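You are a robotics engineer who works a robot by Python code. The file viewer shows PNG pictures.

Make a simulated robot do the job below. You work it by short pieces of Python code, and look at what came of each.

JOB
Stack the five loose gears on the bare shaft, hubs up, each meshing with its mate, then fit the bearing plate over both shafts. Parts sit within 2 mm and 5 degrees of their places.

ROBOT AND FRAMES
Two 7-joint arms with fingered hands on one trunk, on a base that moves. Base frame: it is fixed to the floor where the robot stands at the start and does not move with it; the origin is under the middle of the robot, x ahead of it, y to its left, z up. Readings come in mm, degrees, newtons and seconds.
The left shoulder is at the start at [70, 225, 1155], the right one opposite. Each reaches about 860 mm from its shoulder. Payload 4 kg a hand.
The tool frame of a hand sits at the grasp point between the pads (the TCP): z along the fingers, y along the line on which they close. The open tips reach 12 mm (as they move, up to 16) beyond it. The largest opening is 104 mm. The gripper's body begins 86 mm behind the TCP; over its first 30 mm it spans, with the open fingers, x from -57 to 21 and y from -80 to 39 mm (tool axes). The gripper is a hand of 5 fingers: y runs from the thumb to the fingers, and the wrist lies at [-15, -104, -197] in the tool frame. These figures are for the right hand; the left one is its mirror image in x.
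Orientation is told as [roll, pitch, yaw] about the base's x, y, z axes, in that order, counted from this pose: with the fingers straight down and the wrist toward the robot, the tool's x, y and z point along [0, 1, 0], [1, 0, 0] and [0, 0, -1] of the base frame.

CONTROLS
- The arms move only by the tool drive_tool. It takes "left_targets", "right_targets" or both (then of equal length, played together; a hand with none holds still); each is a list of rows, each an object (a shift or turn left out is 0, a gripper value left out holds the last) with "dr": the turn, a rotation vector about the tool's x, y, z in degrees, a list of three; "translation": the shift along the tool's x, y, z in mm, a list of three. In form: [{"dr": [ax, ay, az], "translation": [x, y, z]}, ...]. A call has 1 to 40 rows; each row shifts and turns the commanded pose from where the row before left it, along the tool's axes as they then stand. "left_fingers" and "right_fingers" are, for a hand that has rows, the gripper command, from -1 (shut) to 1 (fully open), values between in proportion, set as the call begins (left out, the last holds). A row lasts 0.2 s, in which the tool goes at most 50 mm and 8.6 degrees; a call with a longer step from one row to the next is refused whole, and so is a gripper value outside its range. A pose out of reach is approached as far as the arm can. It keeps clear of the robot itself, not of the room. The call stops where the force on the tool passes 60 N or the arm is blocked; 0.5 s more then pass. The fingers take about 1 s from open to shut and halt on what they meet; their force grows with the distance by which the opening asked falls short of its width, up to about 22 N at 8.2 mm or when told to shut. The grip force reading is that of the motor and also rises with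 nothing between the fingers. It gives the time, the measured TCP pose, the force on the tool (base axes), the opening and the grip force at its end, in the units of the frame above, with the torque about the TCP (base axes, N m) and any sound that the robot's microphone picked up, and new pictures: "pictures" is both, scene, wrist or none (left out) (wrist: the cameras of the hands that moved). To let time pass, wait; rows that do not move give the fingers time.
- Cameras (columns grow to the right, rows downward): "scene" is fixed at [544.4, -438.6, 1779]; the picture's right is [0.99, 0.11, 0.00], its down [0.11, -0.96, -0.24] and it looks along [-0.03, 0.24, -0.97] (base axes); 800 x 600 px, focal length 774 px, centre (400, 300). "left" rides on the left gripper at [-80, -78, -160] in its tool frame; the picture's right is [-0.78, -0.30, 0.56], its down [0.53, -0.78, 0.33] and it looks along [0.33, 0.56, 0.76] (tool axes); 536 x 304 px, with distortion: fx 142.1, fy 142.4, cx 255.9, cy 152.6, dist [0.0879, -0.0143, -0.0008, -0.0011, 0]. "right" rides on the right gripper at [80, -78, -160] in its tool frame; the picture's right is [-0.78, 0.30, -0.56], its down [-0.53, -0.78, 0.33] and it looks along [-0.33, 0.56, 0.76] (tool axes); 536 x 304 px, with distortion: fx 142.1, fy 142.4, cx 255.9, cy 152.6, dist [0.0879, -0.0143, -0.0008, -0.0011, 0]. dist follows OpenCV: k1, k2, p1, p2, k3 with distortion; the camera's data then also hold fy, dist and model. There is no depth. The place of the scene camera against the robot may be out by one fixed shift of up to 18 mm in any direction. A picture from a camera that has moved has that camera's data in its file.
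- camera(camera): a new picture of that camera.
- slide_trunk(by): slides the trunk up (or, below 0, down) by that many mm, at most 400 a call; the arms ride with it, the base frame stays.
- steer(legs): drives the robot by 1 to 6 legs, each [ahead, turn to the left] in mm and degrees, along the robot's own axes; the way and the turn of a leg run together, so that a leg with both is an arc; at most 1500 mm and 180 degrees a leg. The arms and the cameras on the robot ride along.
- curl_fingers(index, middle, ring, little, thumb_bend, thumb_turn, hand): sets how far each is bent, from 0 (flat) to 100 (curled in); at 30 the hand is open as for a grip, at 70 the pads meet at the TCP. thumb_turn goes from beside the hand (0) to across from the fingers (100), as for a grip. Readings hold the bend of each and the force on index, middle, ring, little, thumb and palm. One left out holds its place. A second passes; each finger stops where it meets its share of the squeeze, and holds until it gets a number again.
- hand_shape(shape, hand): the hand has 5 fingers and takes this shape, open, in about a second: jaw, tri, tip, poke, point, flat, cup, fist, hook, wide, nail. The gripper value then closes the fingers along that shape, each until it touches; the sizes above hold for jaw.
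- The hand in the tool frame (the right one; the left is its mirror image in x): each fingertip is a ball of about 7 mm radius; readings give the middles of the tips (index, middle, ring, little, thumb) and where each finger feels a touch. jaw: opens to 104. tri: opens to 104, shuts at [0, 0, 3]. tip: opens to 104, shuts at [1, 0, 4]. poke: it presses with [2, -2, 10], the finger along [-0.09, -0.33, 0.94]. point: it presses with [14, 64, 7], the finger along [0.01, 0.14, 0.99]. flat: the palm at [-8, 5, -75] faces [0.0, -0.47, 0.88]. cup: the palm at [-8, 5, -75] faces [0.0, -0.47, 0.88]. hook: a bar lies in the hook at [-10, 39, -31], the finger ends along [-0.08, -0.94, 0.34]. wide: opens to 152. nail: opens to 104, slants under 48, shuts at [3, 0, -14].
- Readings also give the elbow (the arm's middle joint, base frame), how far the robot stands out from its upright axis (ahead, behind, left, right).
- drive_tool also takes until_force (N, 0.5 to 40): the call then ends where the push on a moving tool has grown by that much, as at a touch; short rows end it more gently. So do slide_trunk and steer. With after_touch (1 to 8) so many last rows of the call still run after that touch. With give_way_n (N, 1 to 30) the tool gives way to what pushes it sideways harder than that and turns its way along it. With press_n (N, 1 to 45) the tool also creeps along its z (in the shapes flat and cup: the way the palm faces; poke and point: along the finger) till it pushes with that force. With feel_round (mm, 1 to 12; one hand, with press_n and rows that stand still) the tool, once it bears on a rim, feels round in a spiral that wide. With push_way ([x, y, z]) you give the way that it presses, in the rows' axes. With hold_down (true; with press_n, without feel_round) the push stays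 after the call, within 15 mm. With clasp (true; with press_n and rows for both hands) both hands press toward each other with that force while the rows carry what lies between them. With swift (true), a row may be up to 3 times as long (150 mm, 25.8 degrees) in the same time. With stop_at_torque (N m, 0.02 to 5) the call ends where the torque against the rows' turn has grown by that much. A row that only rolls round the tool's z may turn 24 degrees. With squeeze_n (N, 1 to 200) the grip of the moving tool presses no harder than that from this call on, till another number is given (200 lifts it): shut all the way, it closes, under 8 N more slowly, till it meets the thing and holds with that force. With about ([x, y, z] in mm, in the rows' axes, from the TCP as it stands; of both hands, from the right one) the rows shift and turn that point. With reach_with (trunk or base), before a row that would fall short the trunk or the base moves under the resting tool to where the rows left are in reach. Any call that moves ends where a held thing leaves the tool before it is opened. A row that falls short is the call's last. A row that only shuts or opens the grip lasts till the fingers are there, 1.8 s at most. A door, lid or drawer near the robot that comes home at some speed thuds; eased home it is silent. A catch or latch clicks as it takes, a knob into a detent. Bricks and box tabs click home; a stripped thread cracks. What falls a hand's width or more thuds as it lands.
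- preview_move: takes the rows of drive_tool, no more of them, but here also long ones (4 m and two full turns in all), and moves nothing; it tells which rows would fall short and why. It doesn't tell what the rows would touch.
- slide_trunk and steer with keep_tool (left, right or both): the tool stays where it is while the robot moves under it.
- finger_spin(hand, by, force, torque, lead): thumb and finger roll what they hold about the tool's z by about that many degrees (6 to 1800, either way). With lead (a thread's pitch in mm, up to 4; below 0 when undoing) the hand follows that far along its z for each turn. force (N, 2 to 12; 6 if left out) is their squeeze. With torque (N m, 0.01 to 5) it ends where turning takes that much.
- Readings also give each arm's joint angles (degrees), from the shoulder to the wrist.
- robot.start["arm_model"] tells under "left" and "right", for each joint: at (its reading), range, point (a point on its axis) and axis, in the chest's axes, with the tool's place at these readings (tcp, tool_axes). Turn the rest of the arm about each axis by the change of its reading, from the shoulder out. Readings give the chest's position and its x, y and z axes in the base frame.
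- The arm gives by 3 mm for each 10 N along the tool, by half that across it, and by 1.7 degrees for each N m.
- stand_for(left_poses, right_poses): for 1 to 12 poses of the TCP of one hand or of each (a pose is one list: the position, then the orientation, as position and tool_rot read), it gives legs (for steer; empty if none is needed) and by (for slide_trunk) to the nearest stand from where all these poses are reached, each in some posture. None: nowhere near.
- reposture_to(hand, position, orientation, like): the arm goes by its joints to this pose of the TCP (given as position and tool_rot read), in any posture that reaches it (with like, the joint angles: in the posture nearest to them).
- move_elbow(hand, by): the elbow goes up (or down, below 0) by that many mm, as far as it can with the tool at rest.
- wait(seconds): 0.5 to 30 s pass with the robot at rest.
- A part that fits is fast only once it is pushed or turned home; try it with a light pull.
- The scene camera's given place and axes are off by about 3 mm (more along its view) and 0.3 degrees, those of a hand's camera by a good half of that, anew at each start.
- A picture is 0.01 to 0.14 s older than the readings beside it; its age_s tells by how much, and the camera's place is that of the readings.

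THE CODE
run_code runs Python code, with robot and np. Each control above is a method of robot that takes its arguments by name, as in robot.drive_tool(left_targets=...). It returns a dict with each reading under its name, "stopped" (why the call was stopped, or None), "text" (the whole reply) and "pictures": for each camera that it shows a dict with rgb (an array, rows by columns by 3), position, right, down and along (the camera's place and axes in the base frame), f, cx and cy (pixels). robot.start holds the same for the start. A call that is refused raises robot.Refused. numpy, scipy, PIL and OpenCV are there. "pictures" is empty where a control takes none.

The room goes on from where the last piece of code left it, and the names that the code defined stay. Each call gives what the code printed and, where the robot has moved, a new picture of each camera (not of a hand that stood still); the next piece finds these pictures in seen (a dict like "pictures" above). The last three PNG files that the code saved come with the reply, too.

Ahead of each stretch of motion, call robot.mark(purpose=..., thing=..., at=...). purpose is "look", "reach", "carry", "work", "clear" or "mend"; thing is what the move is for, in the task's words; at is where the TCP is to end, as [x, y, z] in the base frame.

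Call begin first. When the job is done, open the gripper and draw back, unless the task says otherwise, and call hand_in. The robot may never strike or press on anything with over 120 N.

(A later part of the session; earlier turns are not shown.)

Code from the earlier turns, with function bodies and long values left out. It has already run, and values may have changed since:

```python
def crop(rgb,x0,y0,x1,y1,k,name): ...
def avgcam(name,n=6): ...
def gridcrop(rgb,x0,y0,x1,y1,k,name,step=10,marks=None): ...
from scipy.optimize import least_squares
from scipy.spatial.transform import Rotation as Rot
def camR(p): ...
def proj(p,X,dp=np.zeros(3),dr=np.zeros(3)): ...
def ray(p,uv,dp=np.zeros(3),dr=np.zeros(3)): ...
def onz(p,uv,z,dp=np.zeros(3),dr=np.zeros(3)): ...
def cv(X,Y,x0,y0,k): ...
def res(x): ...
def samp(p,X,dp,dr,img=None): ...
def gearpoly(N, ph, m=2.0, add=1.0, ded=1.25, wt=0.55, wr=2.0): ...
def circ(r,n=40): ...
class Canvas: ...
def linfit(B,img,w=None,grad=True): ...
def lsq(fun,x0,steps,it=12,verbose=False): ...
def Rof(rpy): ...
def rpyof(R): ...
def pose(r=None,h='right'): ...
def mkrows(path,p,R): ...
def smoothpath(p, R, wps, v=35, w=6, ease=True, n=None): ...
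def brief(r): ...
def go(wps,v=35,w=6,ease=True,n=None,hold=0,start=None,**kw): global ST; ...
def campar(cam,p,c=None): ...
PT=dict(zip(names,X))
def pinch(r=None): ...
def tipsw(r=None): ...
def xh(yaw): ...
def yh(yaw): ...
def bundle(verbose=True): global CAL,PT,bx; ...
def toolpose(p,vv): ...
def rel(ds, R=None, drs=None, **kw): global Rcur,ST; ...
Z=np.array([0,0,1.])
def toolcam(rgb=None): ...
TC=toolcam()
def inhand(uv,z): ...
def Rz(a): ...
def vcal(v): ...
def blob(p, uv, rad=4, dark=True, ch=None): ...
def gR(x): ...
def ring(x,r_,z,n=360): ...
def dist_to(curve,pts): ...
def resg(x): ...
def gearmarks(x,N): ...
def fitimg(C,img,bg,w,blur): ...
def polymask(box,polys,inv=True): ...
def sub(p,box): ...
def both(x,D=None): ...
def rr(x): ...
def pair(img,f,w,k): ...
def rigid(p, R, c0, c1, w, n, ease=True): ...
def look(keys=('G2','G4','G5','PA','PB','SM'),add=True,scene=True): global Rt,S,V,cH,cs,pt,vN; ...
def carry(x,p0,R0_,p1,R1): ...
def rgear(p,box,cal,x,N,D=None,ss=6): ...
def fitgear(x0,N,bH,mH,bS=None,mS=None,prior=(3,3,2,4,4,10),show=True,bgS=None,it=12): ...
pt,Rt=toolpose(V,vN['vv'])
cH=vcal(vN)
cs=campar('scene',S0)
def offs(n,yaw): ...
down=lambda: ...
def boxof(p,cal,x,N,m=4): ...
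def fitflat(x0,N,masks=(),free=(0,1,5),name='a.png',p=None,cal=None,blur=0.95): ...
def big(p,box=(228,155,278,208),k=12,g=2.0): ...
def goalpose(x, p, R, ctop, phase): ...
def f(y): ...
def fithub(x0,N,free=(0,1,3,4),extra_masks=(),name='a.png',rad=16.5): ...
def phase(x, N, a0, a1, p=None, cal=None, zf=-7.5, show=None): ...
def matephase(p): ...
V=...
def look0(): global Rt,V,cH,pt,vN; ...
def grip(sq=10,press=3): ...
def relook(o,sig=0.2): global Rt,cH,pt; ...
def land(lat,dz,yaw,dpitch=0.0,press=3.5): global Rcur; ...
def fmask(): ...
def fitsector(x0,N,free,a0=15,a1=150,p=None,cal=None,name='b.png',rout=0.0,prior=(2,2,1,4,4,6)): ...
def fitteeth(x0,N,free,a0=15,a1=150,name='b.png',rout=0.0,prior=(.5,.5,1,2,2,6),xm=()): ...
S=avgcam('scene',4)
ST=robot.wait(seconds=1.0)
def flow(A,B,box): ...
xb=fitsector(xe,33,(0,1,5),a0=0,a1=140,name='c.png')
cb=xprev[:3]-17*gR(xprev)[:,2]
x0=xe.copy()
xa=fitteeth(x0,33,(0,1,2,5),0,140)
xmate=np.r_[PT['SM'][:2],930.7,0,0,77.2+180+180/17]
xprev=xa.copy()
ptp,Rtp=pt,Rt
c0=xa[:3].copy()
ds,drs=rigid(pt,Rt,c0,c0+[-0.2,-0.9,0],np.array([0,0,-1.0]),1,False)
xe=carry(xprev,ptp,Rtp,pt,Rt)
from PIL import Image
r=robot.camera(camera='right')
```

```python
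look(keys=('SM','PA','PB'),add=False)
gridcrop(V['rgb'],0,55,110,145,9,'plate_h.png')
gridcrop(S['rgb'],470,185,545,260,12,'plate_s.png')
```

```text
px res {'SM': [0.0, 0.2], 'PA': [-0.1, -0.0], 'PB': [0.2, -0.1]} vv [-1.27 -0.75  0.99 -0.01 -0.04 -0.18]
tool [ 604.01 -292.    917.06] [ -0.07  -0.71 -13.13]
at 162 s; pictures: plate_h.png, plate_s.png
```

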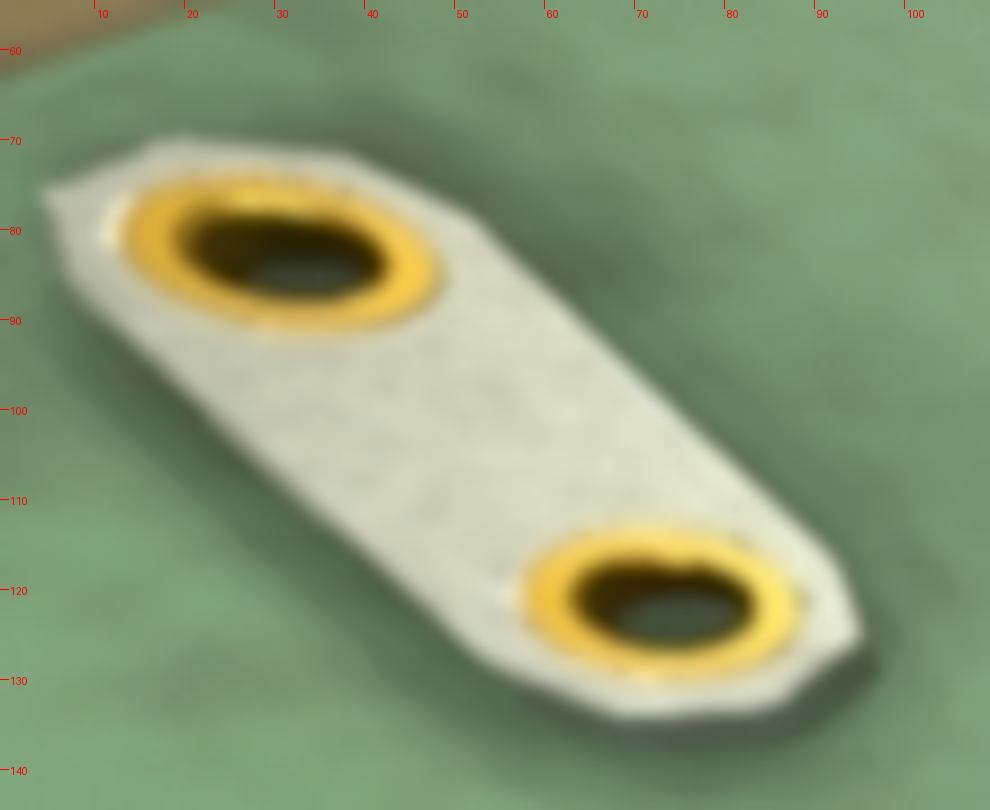

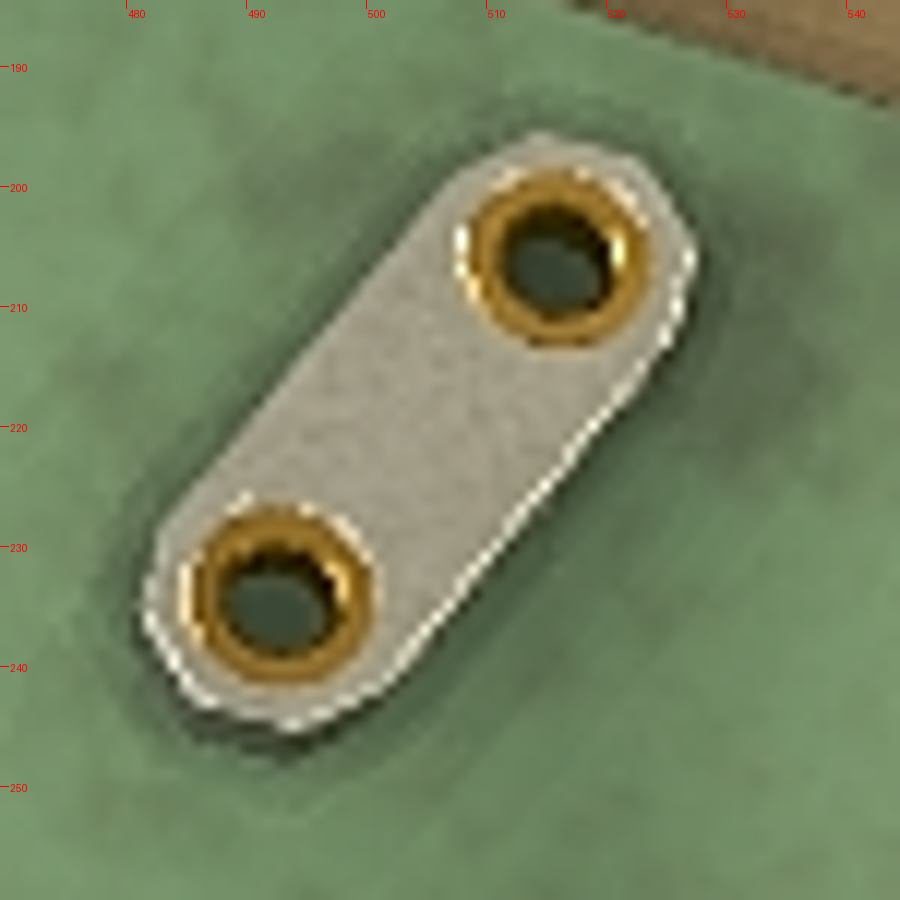

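```python
PC=(PT['PA']+PT['PB'])/2; ax=PT['PA']-PT['PB']; ax[2]=0; L=np.linalg.norm(ax); ax/=L; ay=np.cross(Z,ax); print(PC,L,np.degrees(np.arctan2(ax[1],ax[0])))
loc=lambda P:np.array([(P-PC)@ax,(P-PC)@ay,P[2]])
hp=[(42,192),(160,138),(345,153),(480,222),(835,555),(866,637),(775,705),(620,718),(480,655),(72,285)]
sp=[(445,185),(538,132),(635,160),(697,250),(675,345),(395,678),(295,730),(195,705),(140,615),(160,522)]
for z in (840,841.5,843):
    print(z)
    print(np.array([loc(onz(V,cv(*q,0,55,9),z,*cH))[:2] for q in hp]).round(1).tolist())
    print(np.array([loc(onz(S,cv(*q,470,185,12),z,*cs))[:2] for q in sp]).round(1).tolist())
# bottom corners
for t_,b_ in [((866,637),(880,672)),((775,705),(790,735)),((620,718),(635,748))]:
    T_=onz(V,cv(*t_,0,55,9),841.5,*cH)
    o,v=ray(V,cv(*b_,0,55,9),*cH); s=((T_-o)[:2]@v[:2])/(v[:2]@v[:2]); print('bottom',o+s*v-T_)
# bores
for q in [(572,600),(757,607),(665,555),(670,652),(522,595),(802,607),(665,525),(670,683)]:
    print(loc(onz(V,cv(*q,0,55,9),843,*cH)).round(1))
print('floor thru bore')
for q in [(620,625),(690,594)]:
    print(loc(onz(V,cv(*q,0,55,9),831.5,*cH)).round(1))
```

```text
[648.35 -76.24 843.07] 49.87895544089278 57.15723558175122
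840
[[38.7, 10.5], [43.3, -0.3], [38.9, -11.8], [28.1, -16.2], [-22.9, -16.2], [-34.2, -11.9], [-38.9, -0.1], [-34.7, 10.8], [-23.1, 14.8], [27.7, 14.6]]
[[25.3, 15.3], [36.6, 11.1], [40.7, 0.8], [36.5, -10.7], [26.2, -15.5], [-23.6, -14.8], [-35.1, -10.0], [-39.7, 0.1], [-35.3, 11.0], [-25.4, 15.8]]
841.5
[[37.5, 10.6], [42.0, -0.2], [37.7, -11.5], [27.0, -16.0], [-23.7, -16.0], [-35.0, -11.6], [-39.7, 0.0], [-35.5, 10.8], [-23.9, 14.9], [26.5, 14.7]]
[[24.7, 15.1], [36.0, 10.9], [40.1, 0.7], [35.9, -10.9], [25.6, -15.6], [-24.1, -15.0], [-35.6, -10.2], [-40.2, -0.1], [-35.8, 10.8], [-25.9, 15.6]]
843
[[36.2, 10.7], [40.8, -0.0], [36.4, -11.3], [25.8, -15.7], [-24.6, -15.7], [-35.8, -11.4], [-40.4, 0.2], [-36.3, 10.9], [-24.8, 14.9], [25.3, 14.7]]
[[24.1, 14.9], [35.4, 10.7], [39.5, 0.5], [35.3, -11.1], [25.0, -15.8], [-24.7, -15.2], [-36.1, -10.4], [-40.7, -0.3], [-36.3, 10.6], [-26.5, 15.4]]
bottom [-0.26  0.3  -9.85]
bottom [-0.31  0.3  -8.6 ]
bottom [-0.61  0.48 -7.85]
[-21.5   5.7 843. ]
[-28.2  -6.  843. ]
[-19.1  -3.5 843. ]
[-30.6   3.2 843. ]
[-19.4   8.5 843. ]
[-29.8  -9.1 843. ]
[-15.5  -5.8 843. ]
[-34.1   5.4 843. ]
floor thru bore
[-19.3   3.5 831.5]
[-17.9  -3.6 831.5]
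at 162 s; pictures: none, as the robot has not moved
```

```python
robot.mark(purpose='clear',thing='fifth gear',at=[604,-292,955])
Rcur=Rt
r=rel([0*Z,0*Z,1*Z,4*Z,9*Z,12*Z,12*Z],right_fingers=-0.21)
print(ST['right_fingertips'],ST['right_bend'])
look(keys=('SM','SB','PA','PB'),add=False)
gridcrop(V['rgb'],160,120,300,250,7,'h.png')
```

```text
t 165.3 stop: None pos [605.1, -291.3, 954.7] rot [-0.1, -0.7, -13.1] F [0.3, -0.2, 0.5] T [-0.01, -0.02, -0.03] w 40.9 g 0.1
  tips [1.0, 28.4, -13.0] [0.8, -29.7, -15.4] ff [0.0, 0.0, 0.1, 0.0, 0.0, 0.0] J [53.5, 45.8, -39.7, 102.8, 38.9, -91.0, 47.1]
  > right joints allow a turn about the tool's z of: [150.0, -140.0]
[[1.0, 28.4, -13.0], [-8.2, -3.8, -47.0], [-25.2, -6.9, -55.0], [-36.1, -7.8, -62.7], [0.8, -29.7, -15.4]] [64.0, 93.0, 95.0, 96.0, 42.0, 100.0]
px res {'SM': [-0.1, 1.0], 'SB': [0.7, -0.8], 'PA': [0.0, 0.0], 'PB': [-0.1, -0.1]} vv [-0.66 -0.32  0.9  -0.01  0.03  0.04]
tool [ 605.15 -291.8   954.96] [ -0.17  -0.67 -13.  ]
at 165 s; pictures: scene, right, h.png
```

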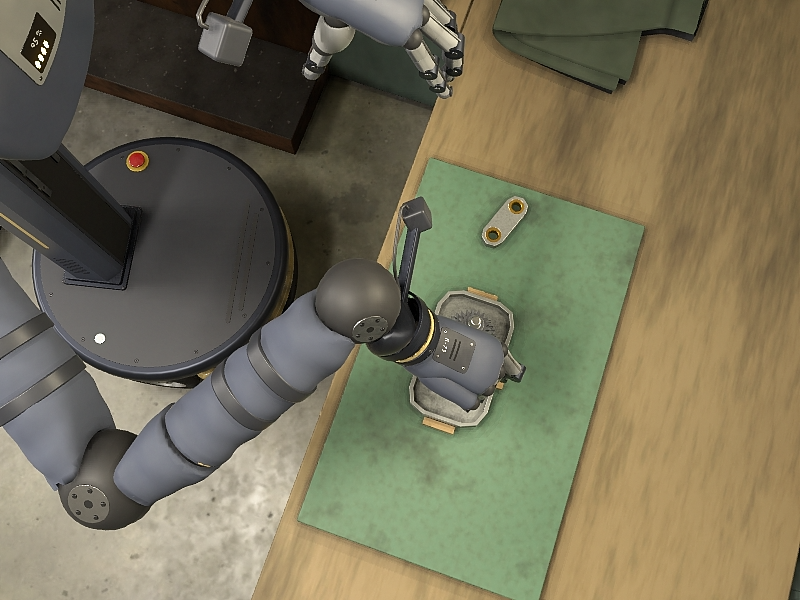

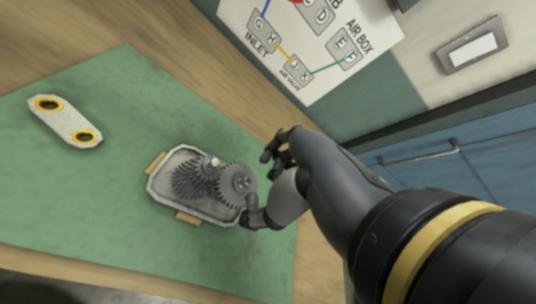

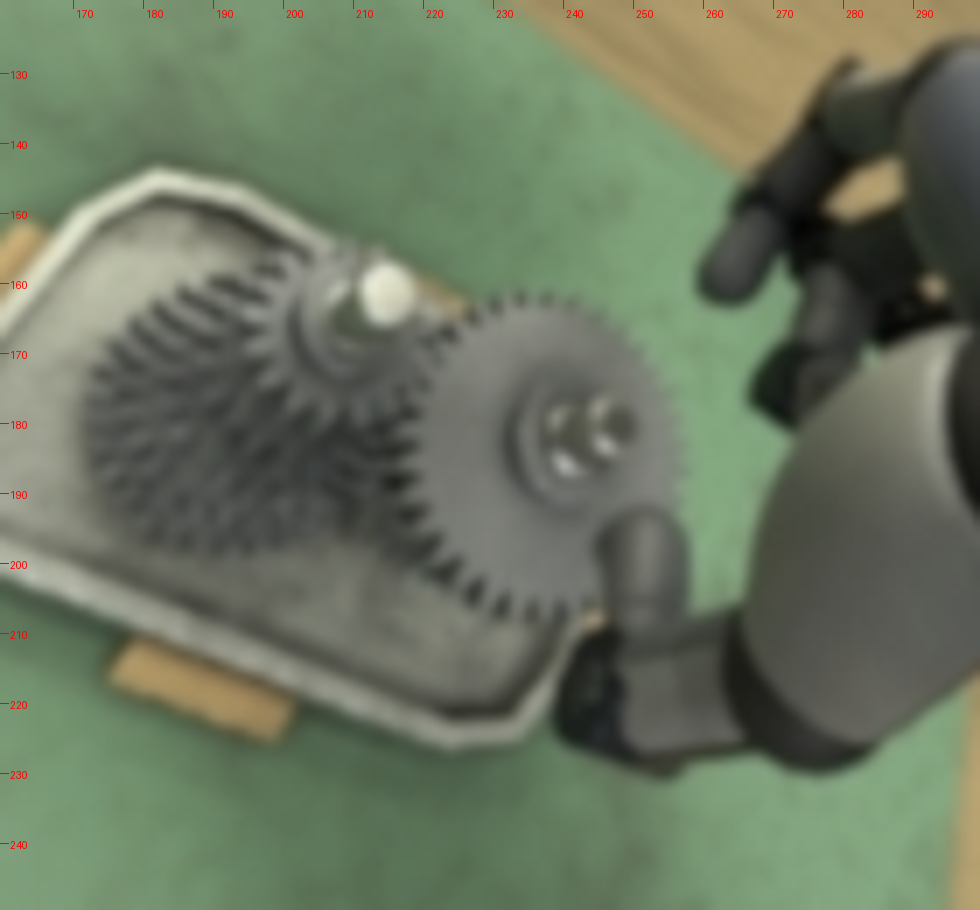

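```python
yawP=np.degrees(np.arctan2(ax[1],ax[0]))-90
RP=Rof([0,-0.3,yawP]); pP=np.array([2.0,-1.0,0])
tgt=np.r_[(PC-RP@pP)[:2],843.]
Rm_=Rof([0,-0.5,-22])
wps=[(np.array([621,-215,954.]),Rof([0,-0.6,-18])),(np.array([633,-160,935.]),Rof([0,-0.4,-25])),(np.array([644,-100,890.]),Rof([0,-0.3,-31])),(tgt+[0,-3,18],RP),(tgt,RP)]
rows=mkrows(smoothpath(pt,Rt,wps,35,6,True,None),pt,Rt)
pv=robot.preview_move(right_targets=rows); print(pv['text'][:600]); print(len(rows),tgt,yawP)
```

```text
every row is in reach
right fingertips at the last pose, as now bent (base frame): [[673.0, -93.0, 854.0], [641.0, -83.0, 888.0], [629.0, -95.0, 896.0], [623.0, -103.0, 903.0], [625.0, -61.0, 856.0]]
10 [648.11 -78.46 843.  ] -32.84276441824878
at 165 s; pictures: scene
```

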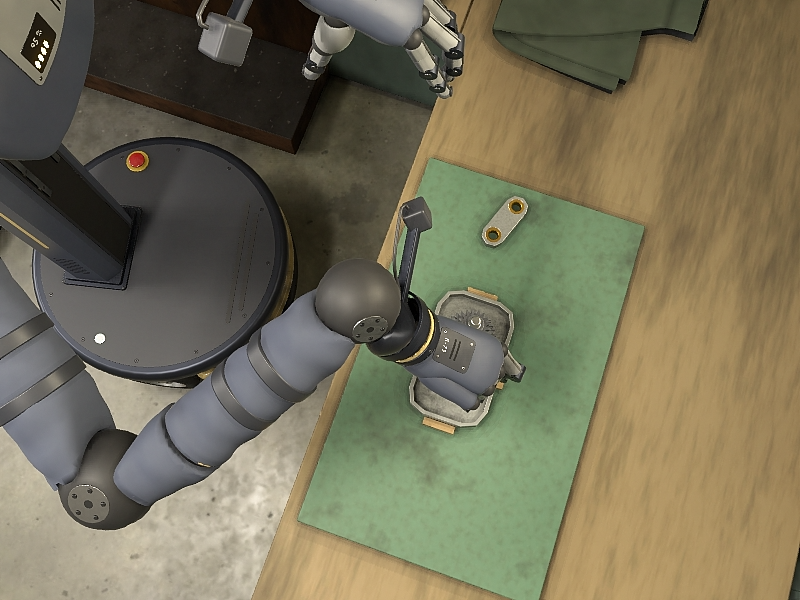

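```python
robot.mark(purpose='reach',thing='bearing plate',at=[648,-78,825])
r=go(wps,v=30,start=(pt,Rt)); Rcur=RP
look(keys=('PA','PB'),add=False)
gridcrop(V['rgb'],200,125,320,235,8,'h.png',marks=proj(V,np.array([PT['PA'],PT['PB'],PC]),*cH))
gridcrop(S['rgb'],425,280,535,400,8,'s.png')
```

```text
t 168.1 stop: None pos [649.2, -78.1, 839.7] rot [-0.4, -0.3, -32.8] F [-0.1, -0.6, 0.4] T [0.02, -0.01, 0.03] w 40.9 g 0.0
  tips [1.0, 28.4, -13.0] [0.8, -29.7, -15.4] ff [0.0, 0.1, 0.1, 0.1, 0.1, 0.0] J [56.1, 8.9, -56.6, 74.5, 12.2, -96.7, 76.8]
  > right joints allow a turn about the tool's z of: [60.0, -140.0]
px res {'PA': [0.1, 0.2], 'PB': [-0.1, -0.5]} vv [ 0.11 -0.34  0.1  -0.06 -0.11  0.02]
tool [650.46 -79.68 839.8 ] [ -0.34  -0.23 -32.75]
at 168 s; pictures: scene, right, h.png, s.png
```

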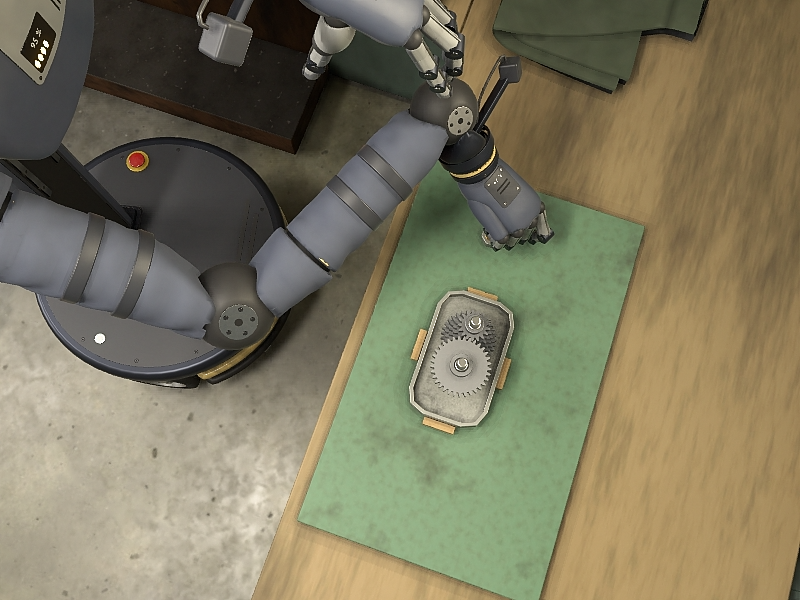

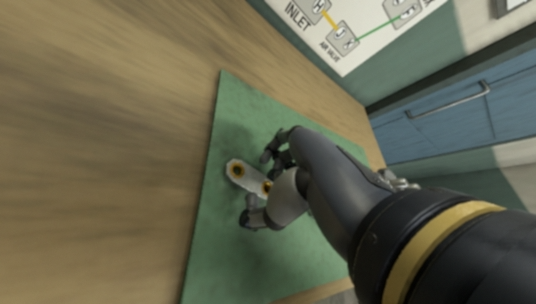

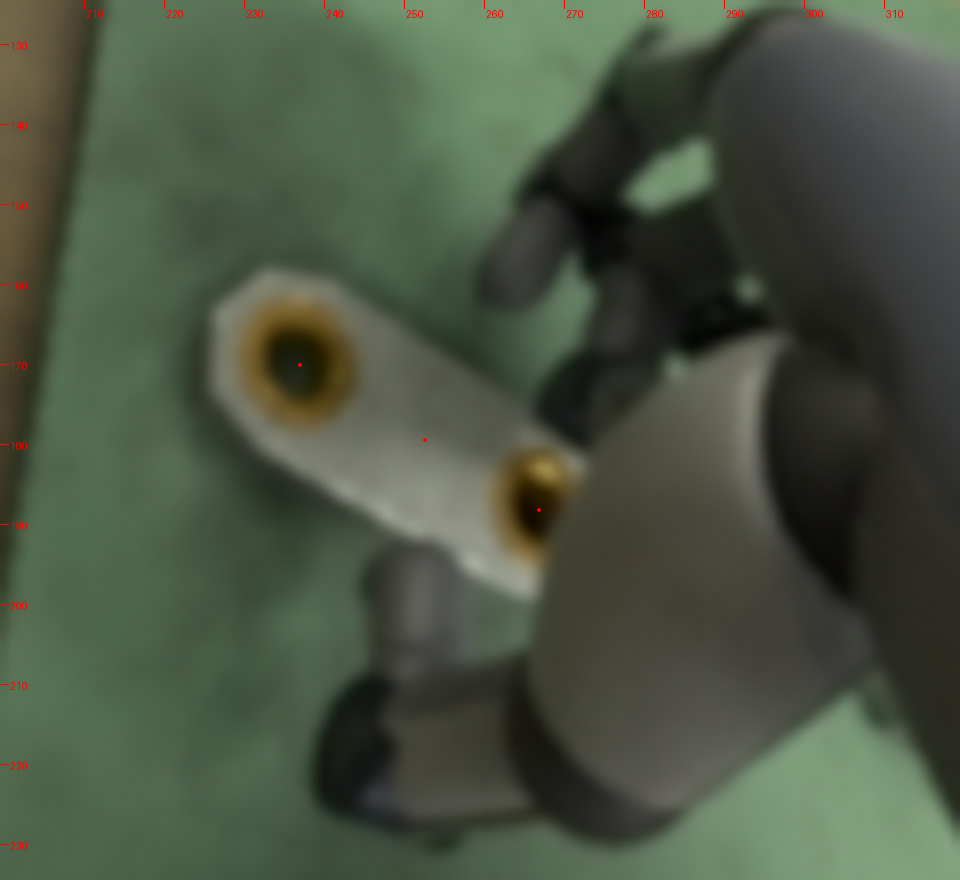

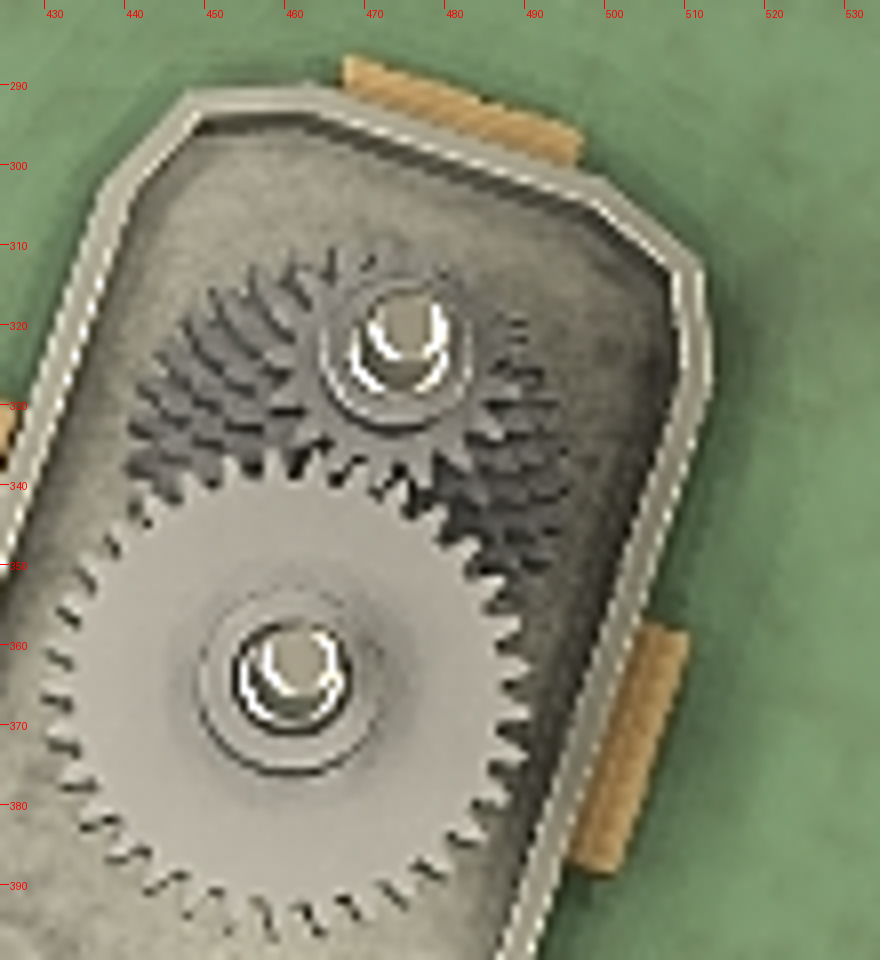

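```python
Rcur=Rt
r=land(np.array([-1.7,0.7,0]),15.3,yawP,0.0,3.0)
print(ST['right_fingertips'],ST['right_touch'])
look0()
gridcrop(V['rgb'],200,125,320,235,8,'h.png',marks=proj(V,np.array([PT['PA'],PT['PB'],PC]),*cH))
```

```text
t 170.9 stop: stopped in row 11 (right hand): the force on the tool changed by as much as was asked; the commanded pose now lies on the row's line, as far along as the tool got pos [648.2, -78.3, 826.0] rot [-0.3, -0.3, -33.3] F [0.4, 0.0, 2.1] T [0.0, -0.01, 0.02] w 41.2 g 0.1
  tips [0.7, 28.1, -13.7] [0.8, -29.7, -15.4] ff [1.2, 0.0, 0.1, 0.0, 0.1, 0.0] J [55.7, 9.1, -58.4, 73.8, 12.5, -95.5, 78.7]
  > right_touch: [[4.5, 24.2, -6.0], -, -, -, -]
  > right joints allow a turn about the tool's z of: [60.0, -140.0]
  > stopped in row 11 (right hand): the force on the tool changed by as much as was asked; the commanded pose now lies on the row's line, as far along as the tool got
t 171.4 stop: None pos [648.4, -78.2, 825.9] rot [-0.3, -0.3, -33.3] F [0.3, 0.6, 2.0] T [-0.01, -0.09, 0.0] w 41.2 g 0.0
  tips [0.7, 28.1, -13.7] [0.8, -29.7, -15.4] ff [2.0, 0.0, 0.0, 0.0, 0.3, 0.1] J [55.7, 9.1, -58.4, 73.8, 12.4, -95.4, 78.7]
  > left_mean force: [0.18, -0.37, -0.2]
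  > right_mean force: [-0.05, -0.1, 1.29]
  > right_touch: [[4.7, 24.1, -6.8], -, -, -, -]
  > right joints allow a turn about the tool's z of: [60.0, -140.0]
[[0.7, 28.1, -13.7], [-8.2, -3.8, -47.0], [-25.2, -6.9, -55.0], [-36.1, -7.8, -62.7], [0.8, -29.7, -15.4]] [[4.7, 24.1, -6.8], None, None, None, None]
tool [648.27 -78.74 824.94] [ -0.3   -0.26 -33.23]
at 171 s; pictures: scene, right, h.png
```

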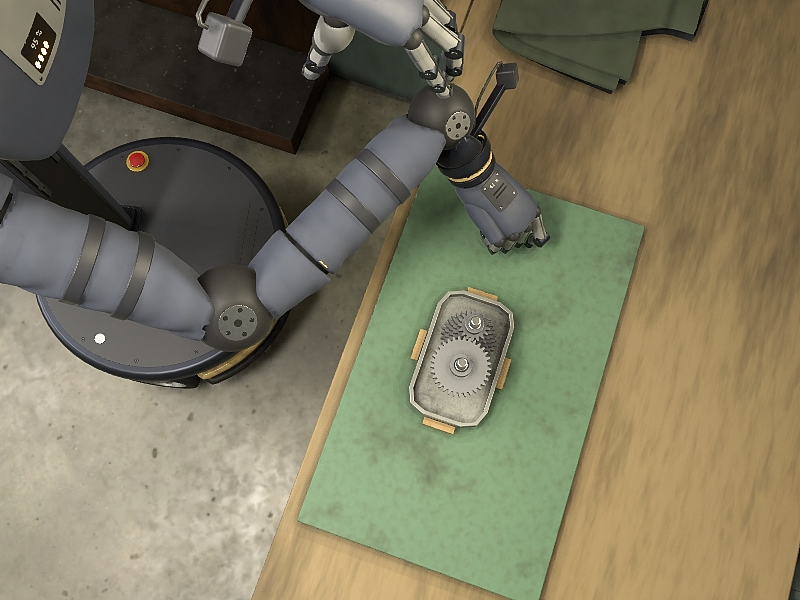

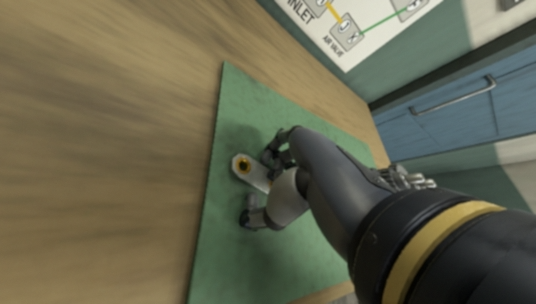

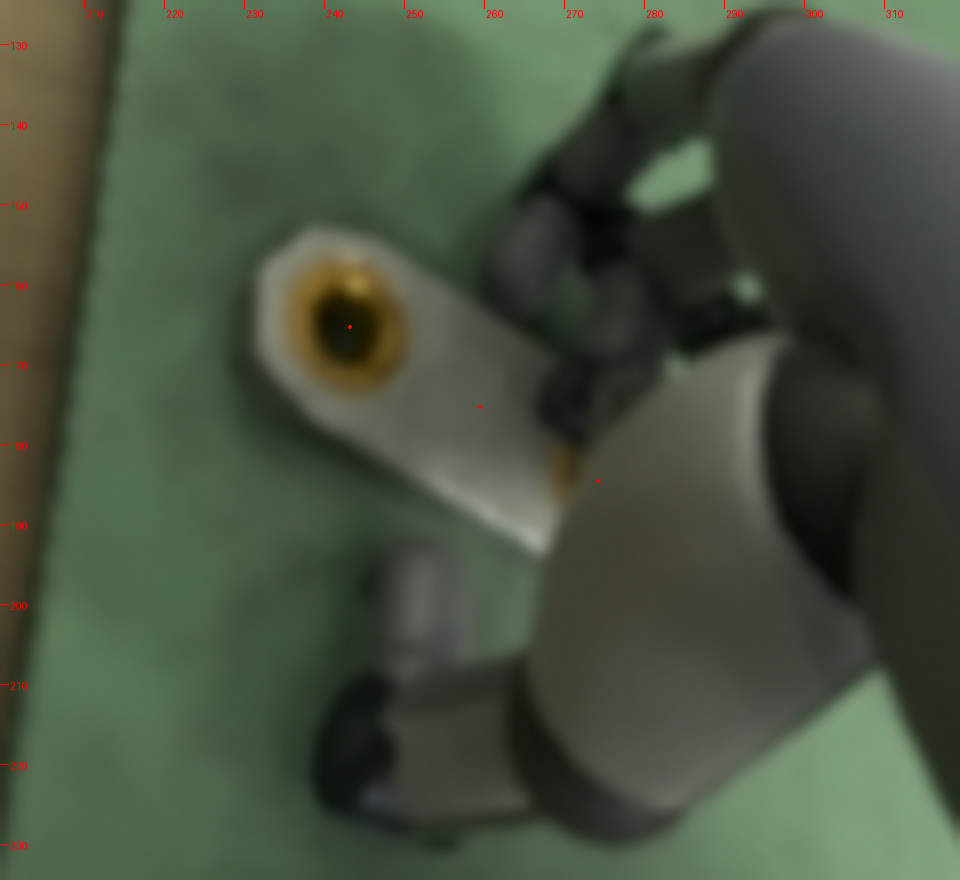

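```python
grip(16,2.5)
print(ST['right_touch'],ST['right_bend'])
look0()
gridcrop(V['rgb'],200,125,320,235,8,'h.png',marks=proj(V,np.array([PT['PA'],PT['PB'],PC]),*cH))
Vg=V; ptg,Rtg=pt.copy(),Rt.copy(); cHg=cH
```

```text
t 173.1 stop: None pos [647.5, -78.2, 824.7] rot [-0.3, -0.2, -33.3] F [-0.9, 0.1, 3.7] T [0.02, -0.05, -0.01] w 25.5 g 16.2
  tips [3.2, 19.8, -13.8] [2.0, -21.7, -15.5] ff [14.8, 0.0, 0.1, 0.0, 14.9, 0.0] J [55.6, 9.1, -58.3, 73.8, 12.5, -95.4, 78.8]
  > left_mean force: [-0.14, 0.11, -0.01]
  > right_mean force: [0.33, -0.65, 2.58]
  > right_touch: [[0.2, 15.0, -9.8], -, -, -, [-0.2, -14.9, -10.1]]
  > right joints allow a turn about the tool's z of: [60.0, -140.0]
[[3.2, 19.8, -13.8], [-8.5, -3.6, -51.8], [-25.3, -6.7, -60.5], [-36.3, -7.2, -66.4], [2.0, -21.7, -15.5]]
[[0.2, 15.0, -9.8], None, None, None, [-0.2, -14.9, -10.1]] [71.0, 97.0, 98.0, 99.0, 50.0, 100.0]
tool [647.45 -78.77 824.03] [ -0.31  -0.17 -33.25]
at 173 s; pictures: scene, right, h.png
```

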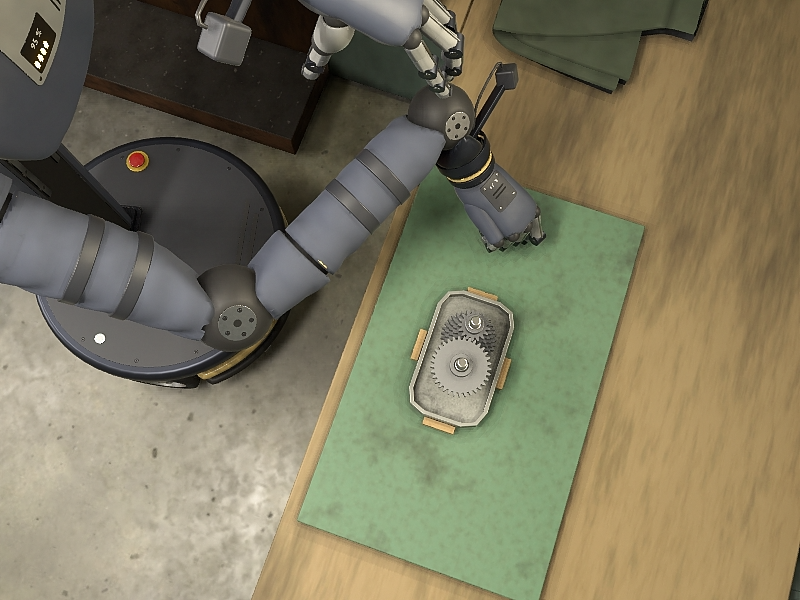

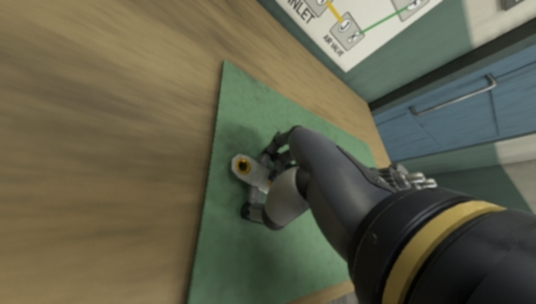

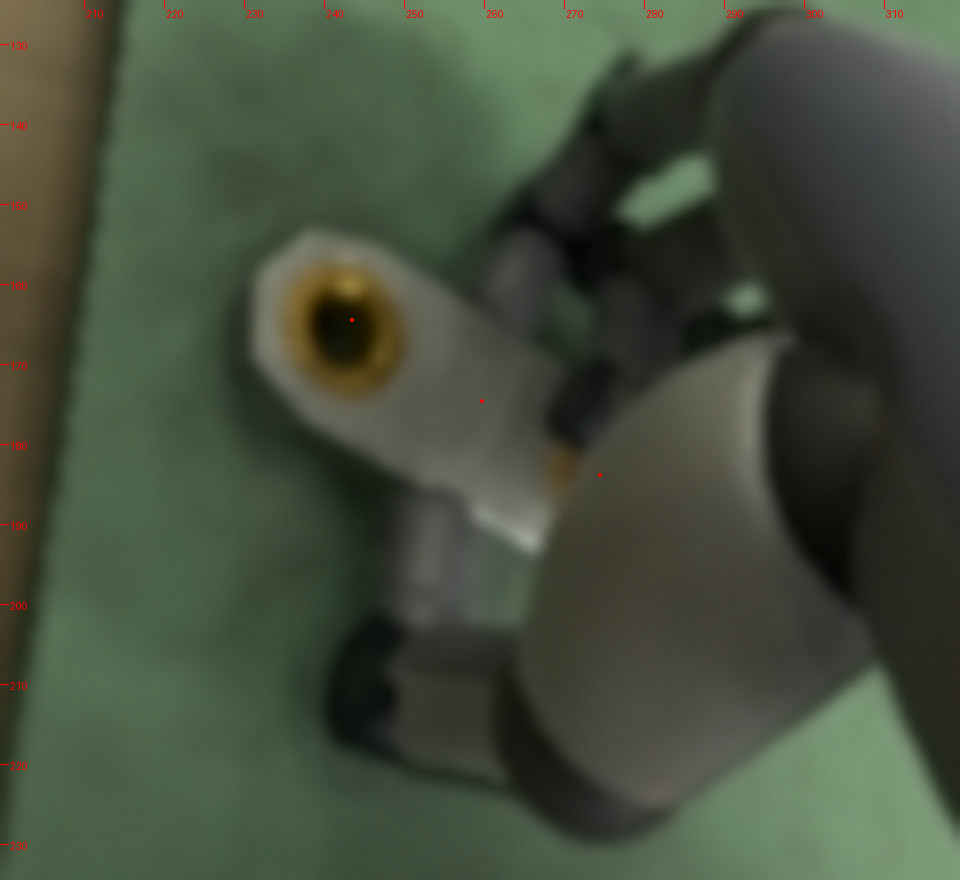

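```python
robot.mark(purpose='carry',thing='bearing plate',at=[607.7,-265,923.5])
r=rel([2*Z,4*Z,6*Z,8*Z])
print(ST['right_fingertips'],ST['right_touch'])
look0()
gridcrop(V['rgb'],200,125,320,235,8,'h.png')
```

```text
t 174.3 stop: None pos [647.0, -77.6, 844.0] rot [-0.3, -0.2, -33.3] F [0.6, -0.2, -0.2] T [0.0, 0.05, 0.02] w 25.1 g 15.9
  tips [3.2, 19.8, -13.8] [2.0, -21.7, -15.5] ff [13.5, 0.0, 0.0, 0.1, 13.4, 0.0] J [56.8, 9.1, -57.4, 75.3, 13.1, -97.7, 77.8]
  > right_touch: [[0.2, 15.0, -10.6], -, -, -, [-0.1, -15.3, -9.9]]
  > right joints allow a turn about the tool's z of: [60.0, -140.0]
[[3.2, 19.8, -13.8], [-8.8, -2.0, -59.0], [-25.1, -5.1, -64.7], [-37.1, -5.7, -71.3], [2.0, -21.7, -15.5]] [[0.2, 15.0, -10.6], None, None, None, [-0.1, -15.3, -9.9]]
tool [647.74 -77.66 843.21] [ -0.32  -0.12 -33.29]
at 174 s; pictures: scene, right, h.png
```

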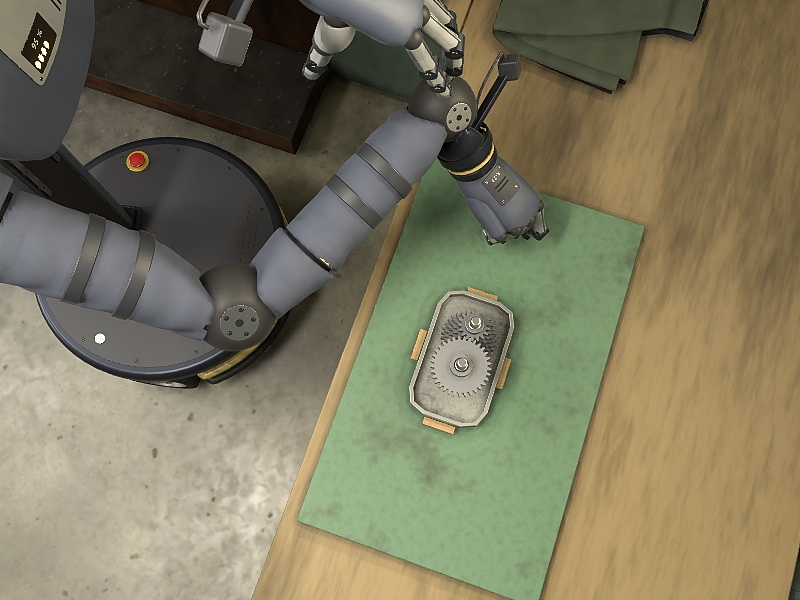

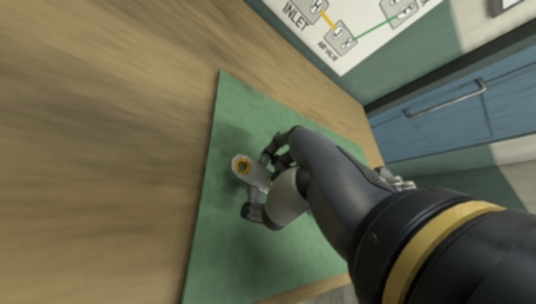

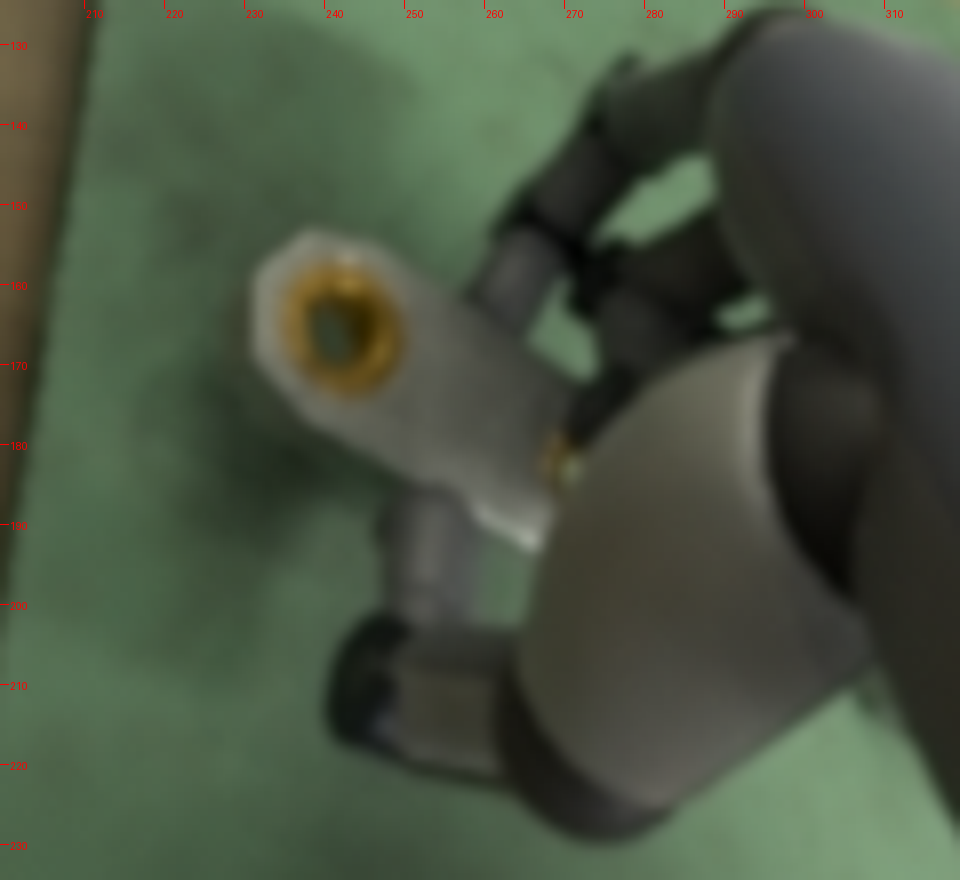

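```python
from scipy.ndimage import map_coordinates
cT=campar('right',TC)
print(TC['position'],cT)
# plate model (plate frame: x along the holes, z up, top face at 0)
cor=np.array([[25,15],[35.6,10.6],[40,0],[35.6,-10.6],[25,-15],[-25,-15],[-35.6,-10.6],[-40,0],[-35.6,10.6],[-25,15]],float)
def edgefit(img,P2,N2,feat,rng=2.5,sign=None):
    s=np.arange(-rng,rng+.01,.1); out=[]
    for p,n in zip(P2,N2):
        v=map_coordinates(feat,[p[1]+s*n[1],p[0]+s*n[0]],order=3); g=-np.gradient(v,s)
        g=np.clip(g-0.5*g.max(),0,None); out.append(p+n*(g*s).sum()/max(g.sum(),1e-9))
    return np.array(out)
def platefit(V,cam,cal,x0,Rbase,segs,rings,fixz=True,verbose=True):
    im=V['rgb'].astype(float)
    grey=np.clip((im[...,0]-0.75*im[...,1])/(im[...,1]+10),None,0.27)   # plate vs green mat
    org=(im[...,0]-im[...,2])/(im.mean(-1)+20)
    def W(x,P): 
        R=Rbase@Rz(x[3]); return x[:3]+P@R.T
    x=np.array(x0,float); rr=10.
    for it in range(5):
        pts=[];nor=[];kind=[]
        for (i,j,a,b) in segs:
            for u in np.linspace(a,b,max(3,int(np.linalg.norm(cor[i]-cor[j])*(b-a)/1.5))):
                d=cor[j]-cor[i]; n=np.array([-d[1],d[0]])/np.linalg.norm(d); p=cor[i]+u*d
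                if n@p<0:n=-n
                pts.append([*p,0]);nor.append([*n,0]);kind.append(0)
        for (c,a,b) in rings:
            for t in np.radians(np.arange(a,b,12)):
                n=np.array([np.cos(t),np.sin(t),0]); pts.append(np.array([c,0,0.6])+rr*n);nor.append(n);kind.append(1)
        pts=np.array(pts);nor=np.array(nor);kind=np.array(kind); tan=np.cross(Z,nor)
        P2=proj(cam,W(x,pts),*cal); T2=proj(cam,W(x,pts+0.2*tan),*cal)-P2; N2=np.c_[T2[:,1],-T2[:,0]]; N2/=np.linalg.norm(N2,axis=1)[:,None]
        N2*=np.sign(((proj(cam,W(x,pts+nor),*cal)-P2)*N2).sum(1))[:,None]
        E=P2.copy(); E[kind==0]=edgefit(im,P2[kind==0],N2[kind==0],im[...,0],2.0); E[kind==1]=edgefit(im,P2[kind==1],N2[kind==1],org,2.0)
        def res(y):
            xx=np.r_[y[:2],x[2],y[2]]; q=pts+nor*np.where(kind==1,y[3],y[4])[:,None]
            return ((proj(cam,W(xx,q),*cal)-E)*N2).sum(1)
        s=least_squares(res,np.r_[x[:2],x[3],0,0],loss='soft_l1',f_scale=0.3); x=np.r_[s.x[:2],x[2],s.x[2]]; rr+=s.x[3]
    if verbose: print('x',x,'ring r',round(rr,2),'grow',round(s.x[4],2),'rms',np.std(s.fun).round(2),'A',W(x,np.array([[25.,0,0]]))[0],'B',W(x,np.array([[-25.,0,0]]))[0])
    return x,E
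# plate axes in the tool frame as at the grasp (level on the mat)
Rb=Rtg.T@Rz(-33.25+90); print(Rb)
zt=(Rtg.T@np.array([0,0,842.-824.3]))[2]
segs=[(0,1,.15,.85),(1,2,.15,.85),(2,3,.15,.85),(3,4,.15,.85),(4,5,.03,.25),(0,9,.03,.3),(0,9,.65,.8)]
xp,E=platefit(V,TC,cT,[2.5,-1,zt,0],Rb,segs,[(25,0,360)])
gridcrop(V['rgb'],220,140,290,205,13,'h.png',marks=E)
xg,_=platefit(Vg,TC,cT,[2.5,-1,zt,0],Rb,segs,[(25,0,360)])
```

```text
[  80.  -78. -160.] (array([-0.08, -0.54,  0.62]), array([ 0.09, -0.08, -0.05]))
[[ 1.   -0.   -0.01]
 [ 0.   -1.    0.  ]
 [-0.01 -0.   -1.  ]]
x [  2.91  -1.86 -17.7    0.52] ring r 9.73 grow 0.34 rms 0.2 A [ 27.91  -2.09 -17.84] B [-22.09  -1.63 -17.56]
x [  2.55  -1.75 -17.7    0.7 ] ring r 9.68 grow 0.59 rms 0.16 A [ 27.55  -2.06 -17.84] B [-22.44  -1.45 -17.56]
at 174 s; pictures: h.png
```

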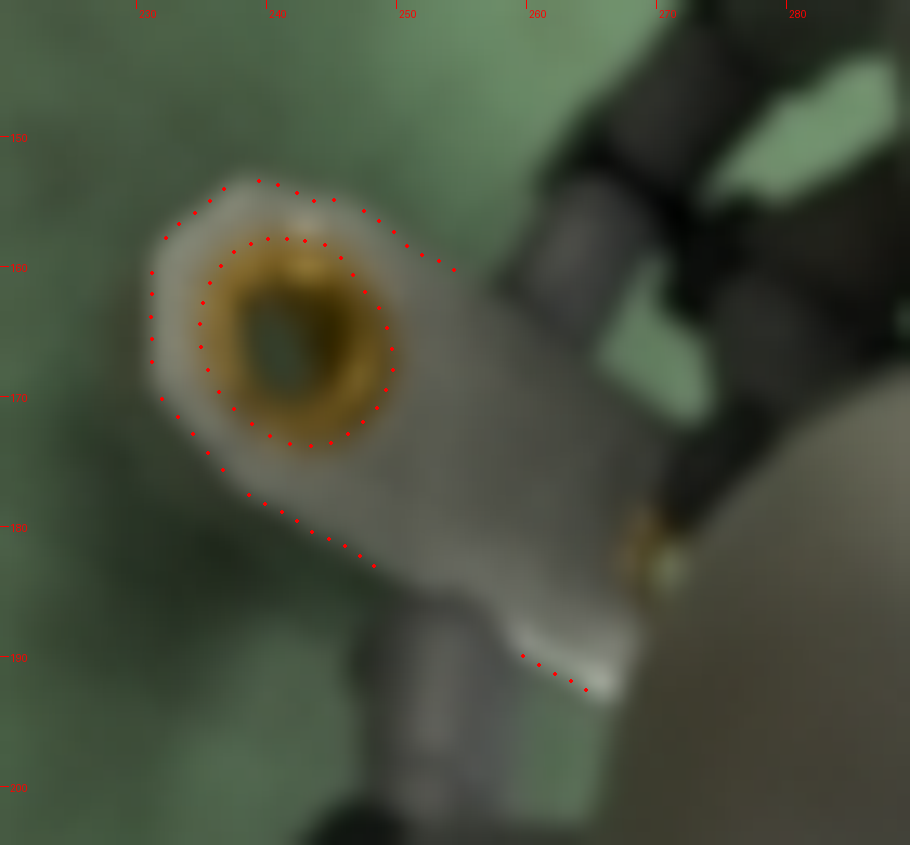

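```python
M=(PT['SM']+PT['SB'])/2; dS=PT['SM']-PT['SB']; angS=np.degrees(np.arctan2(dS[1],dS[0])); print(M,angS)
Rpl=Rb@Rz(xp[3])                     # plate axes in tool frame
Rgoal=Rz(angS)@Rpl.T; print(rpyof(Rgoal))
def plategoal(zbot): return np.r_[M[:2],zbot+10.3]-Rgoal@xp[:3]
hov=plategoal(945.8+17)+5*yh(angS-90); print(hov,plategoal(930.7))
mid=lambda a:Rot.from_rotvec(a*Rot.from_matrix(Rgoal@Rt.T).as_rotvec()).as_matrix()@Rt
wps=[(np.array([646,-92,885.]),mid(.15)),(np.array([638,-140,933.]),mid(.45)),(np.array([627,-195,955.]),mid(.8)),(hov+[4,22,2],mid(.97)),(hov,Rgoal)]
rows=mkrows(smoothpath(pt,Rt,wps,24,6,True,None),pt,Rt)
pv=robot.preview_move(right_targets=rows); print(pv['text'][:300],len(rows))
if pv['text'].startswith('every row'):
    r=go(wps,v=24,start=(pt,Rt)); Rcur=Rgoal
    print(ST['right_touch'])
    look0(); S=avgcam('scene',4)
    gridcrop(V['rgb'],190,135,300,235,9,'h.png',marks=proj(V,np.array([PT['SM'],PT['SB']]),*cH))
    gridcrop(S['rgb'],425,280,535,400,8,'s.png')
```

```text
[ 608.18 -262.93  945.77] 77.1763372863741
[ -0.31  -0.17 -13.35]
[ 614.22 -267.41  955.42] [ 609.35 -266.3   923.32]
every row is in reach
right fingertips at the last pose, as now bent (base frame): [[634.0, -268.0, 971.0], [610.0, -275.0, 1016.0], [603.0, -290.0, 1022.0], [601.0, -301.0, 1028.0], [594.0, -260.0, 971.0]] 14
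t 177.5 stop: None pos [613.6, -266.9, 957.0] rot [-0.3, -0.4, -13.2] F [-0.6, -1.1, -1.6] T [-0.02, 0.01, 0.0] w 25.1 g 16.2
  tips [3.2, 19.8, -13.8] [2.0, -21.7, -15.5] ff [13.3, 0.0, 0.0, 0.0, 13.4, 0.1] J [56.1, 41.7, -41.6, 100.9, 37.2, -93.2, 48.1]
  > right_touch: [[0.4, 14.9, -10.1], -, -, -, [-0.2, -15.0, -9.8]]
  > right joints allow a turn about the tool's z of: [140.0, -140.0]
[[0.4, 14.9, -10.1], None, None, None, [-0.2, -15.0, -9.8]]
tool [ 613.88 -267.21  956.52] [ -0.32  -0.36 -13.12]
at 177 s; pictures: scene, right, h.png, s.png
```

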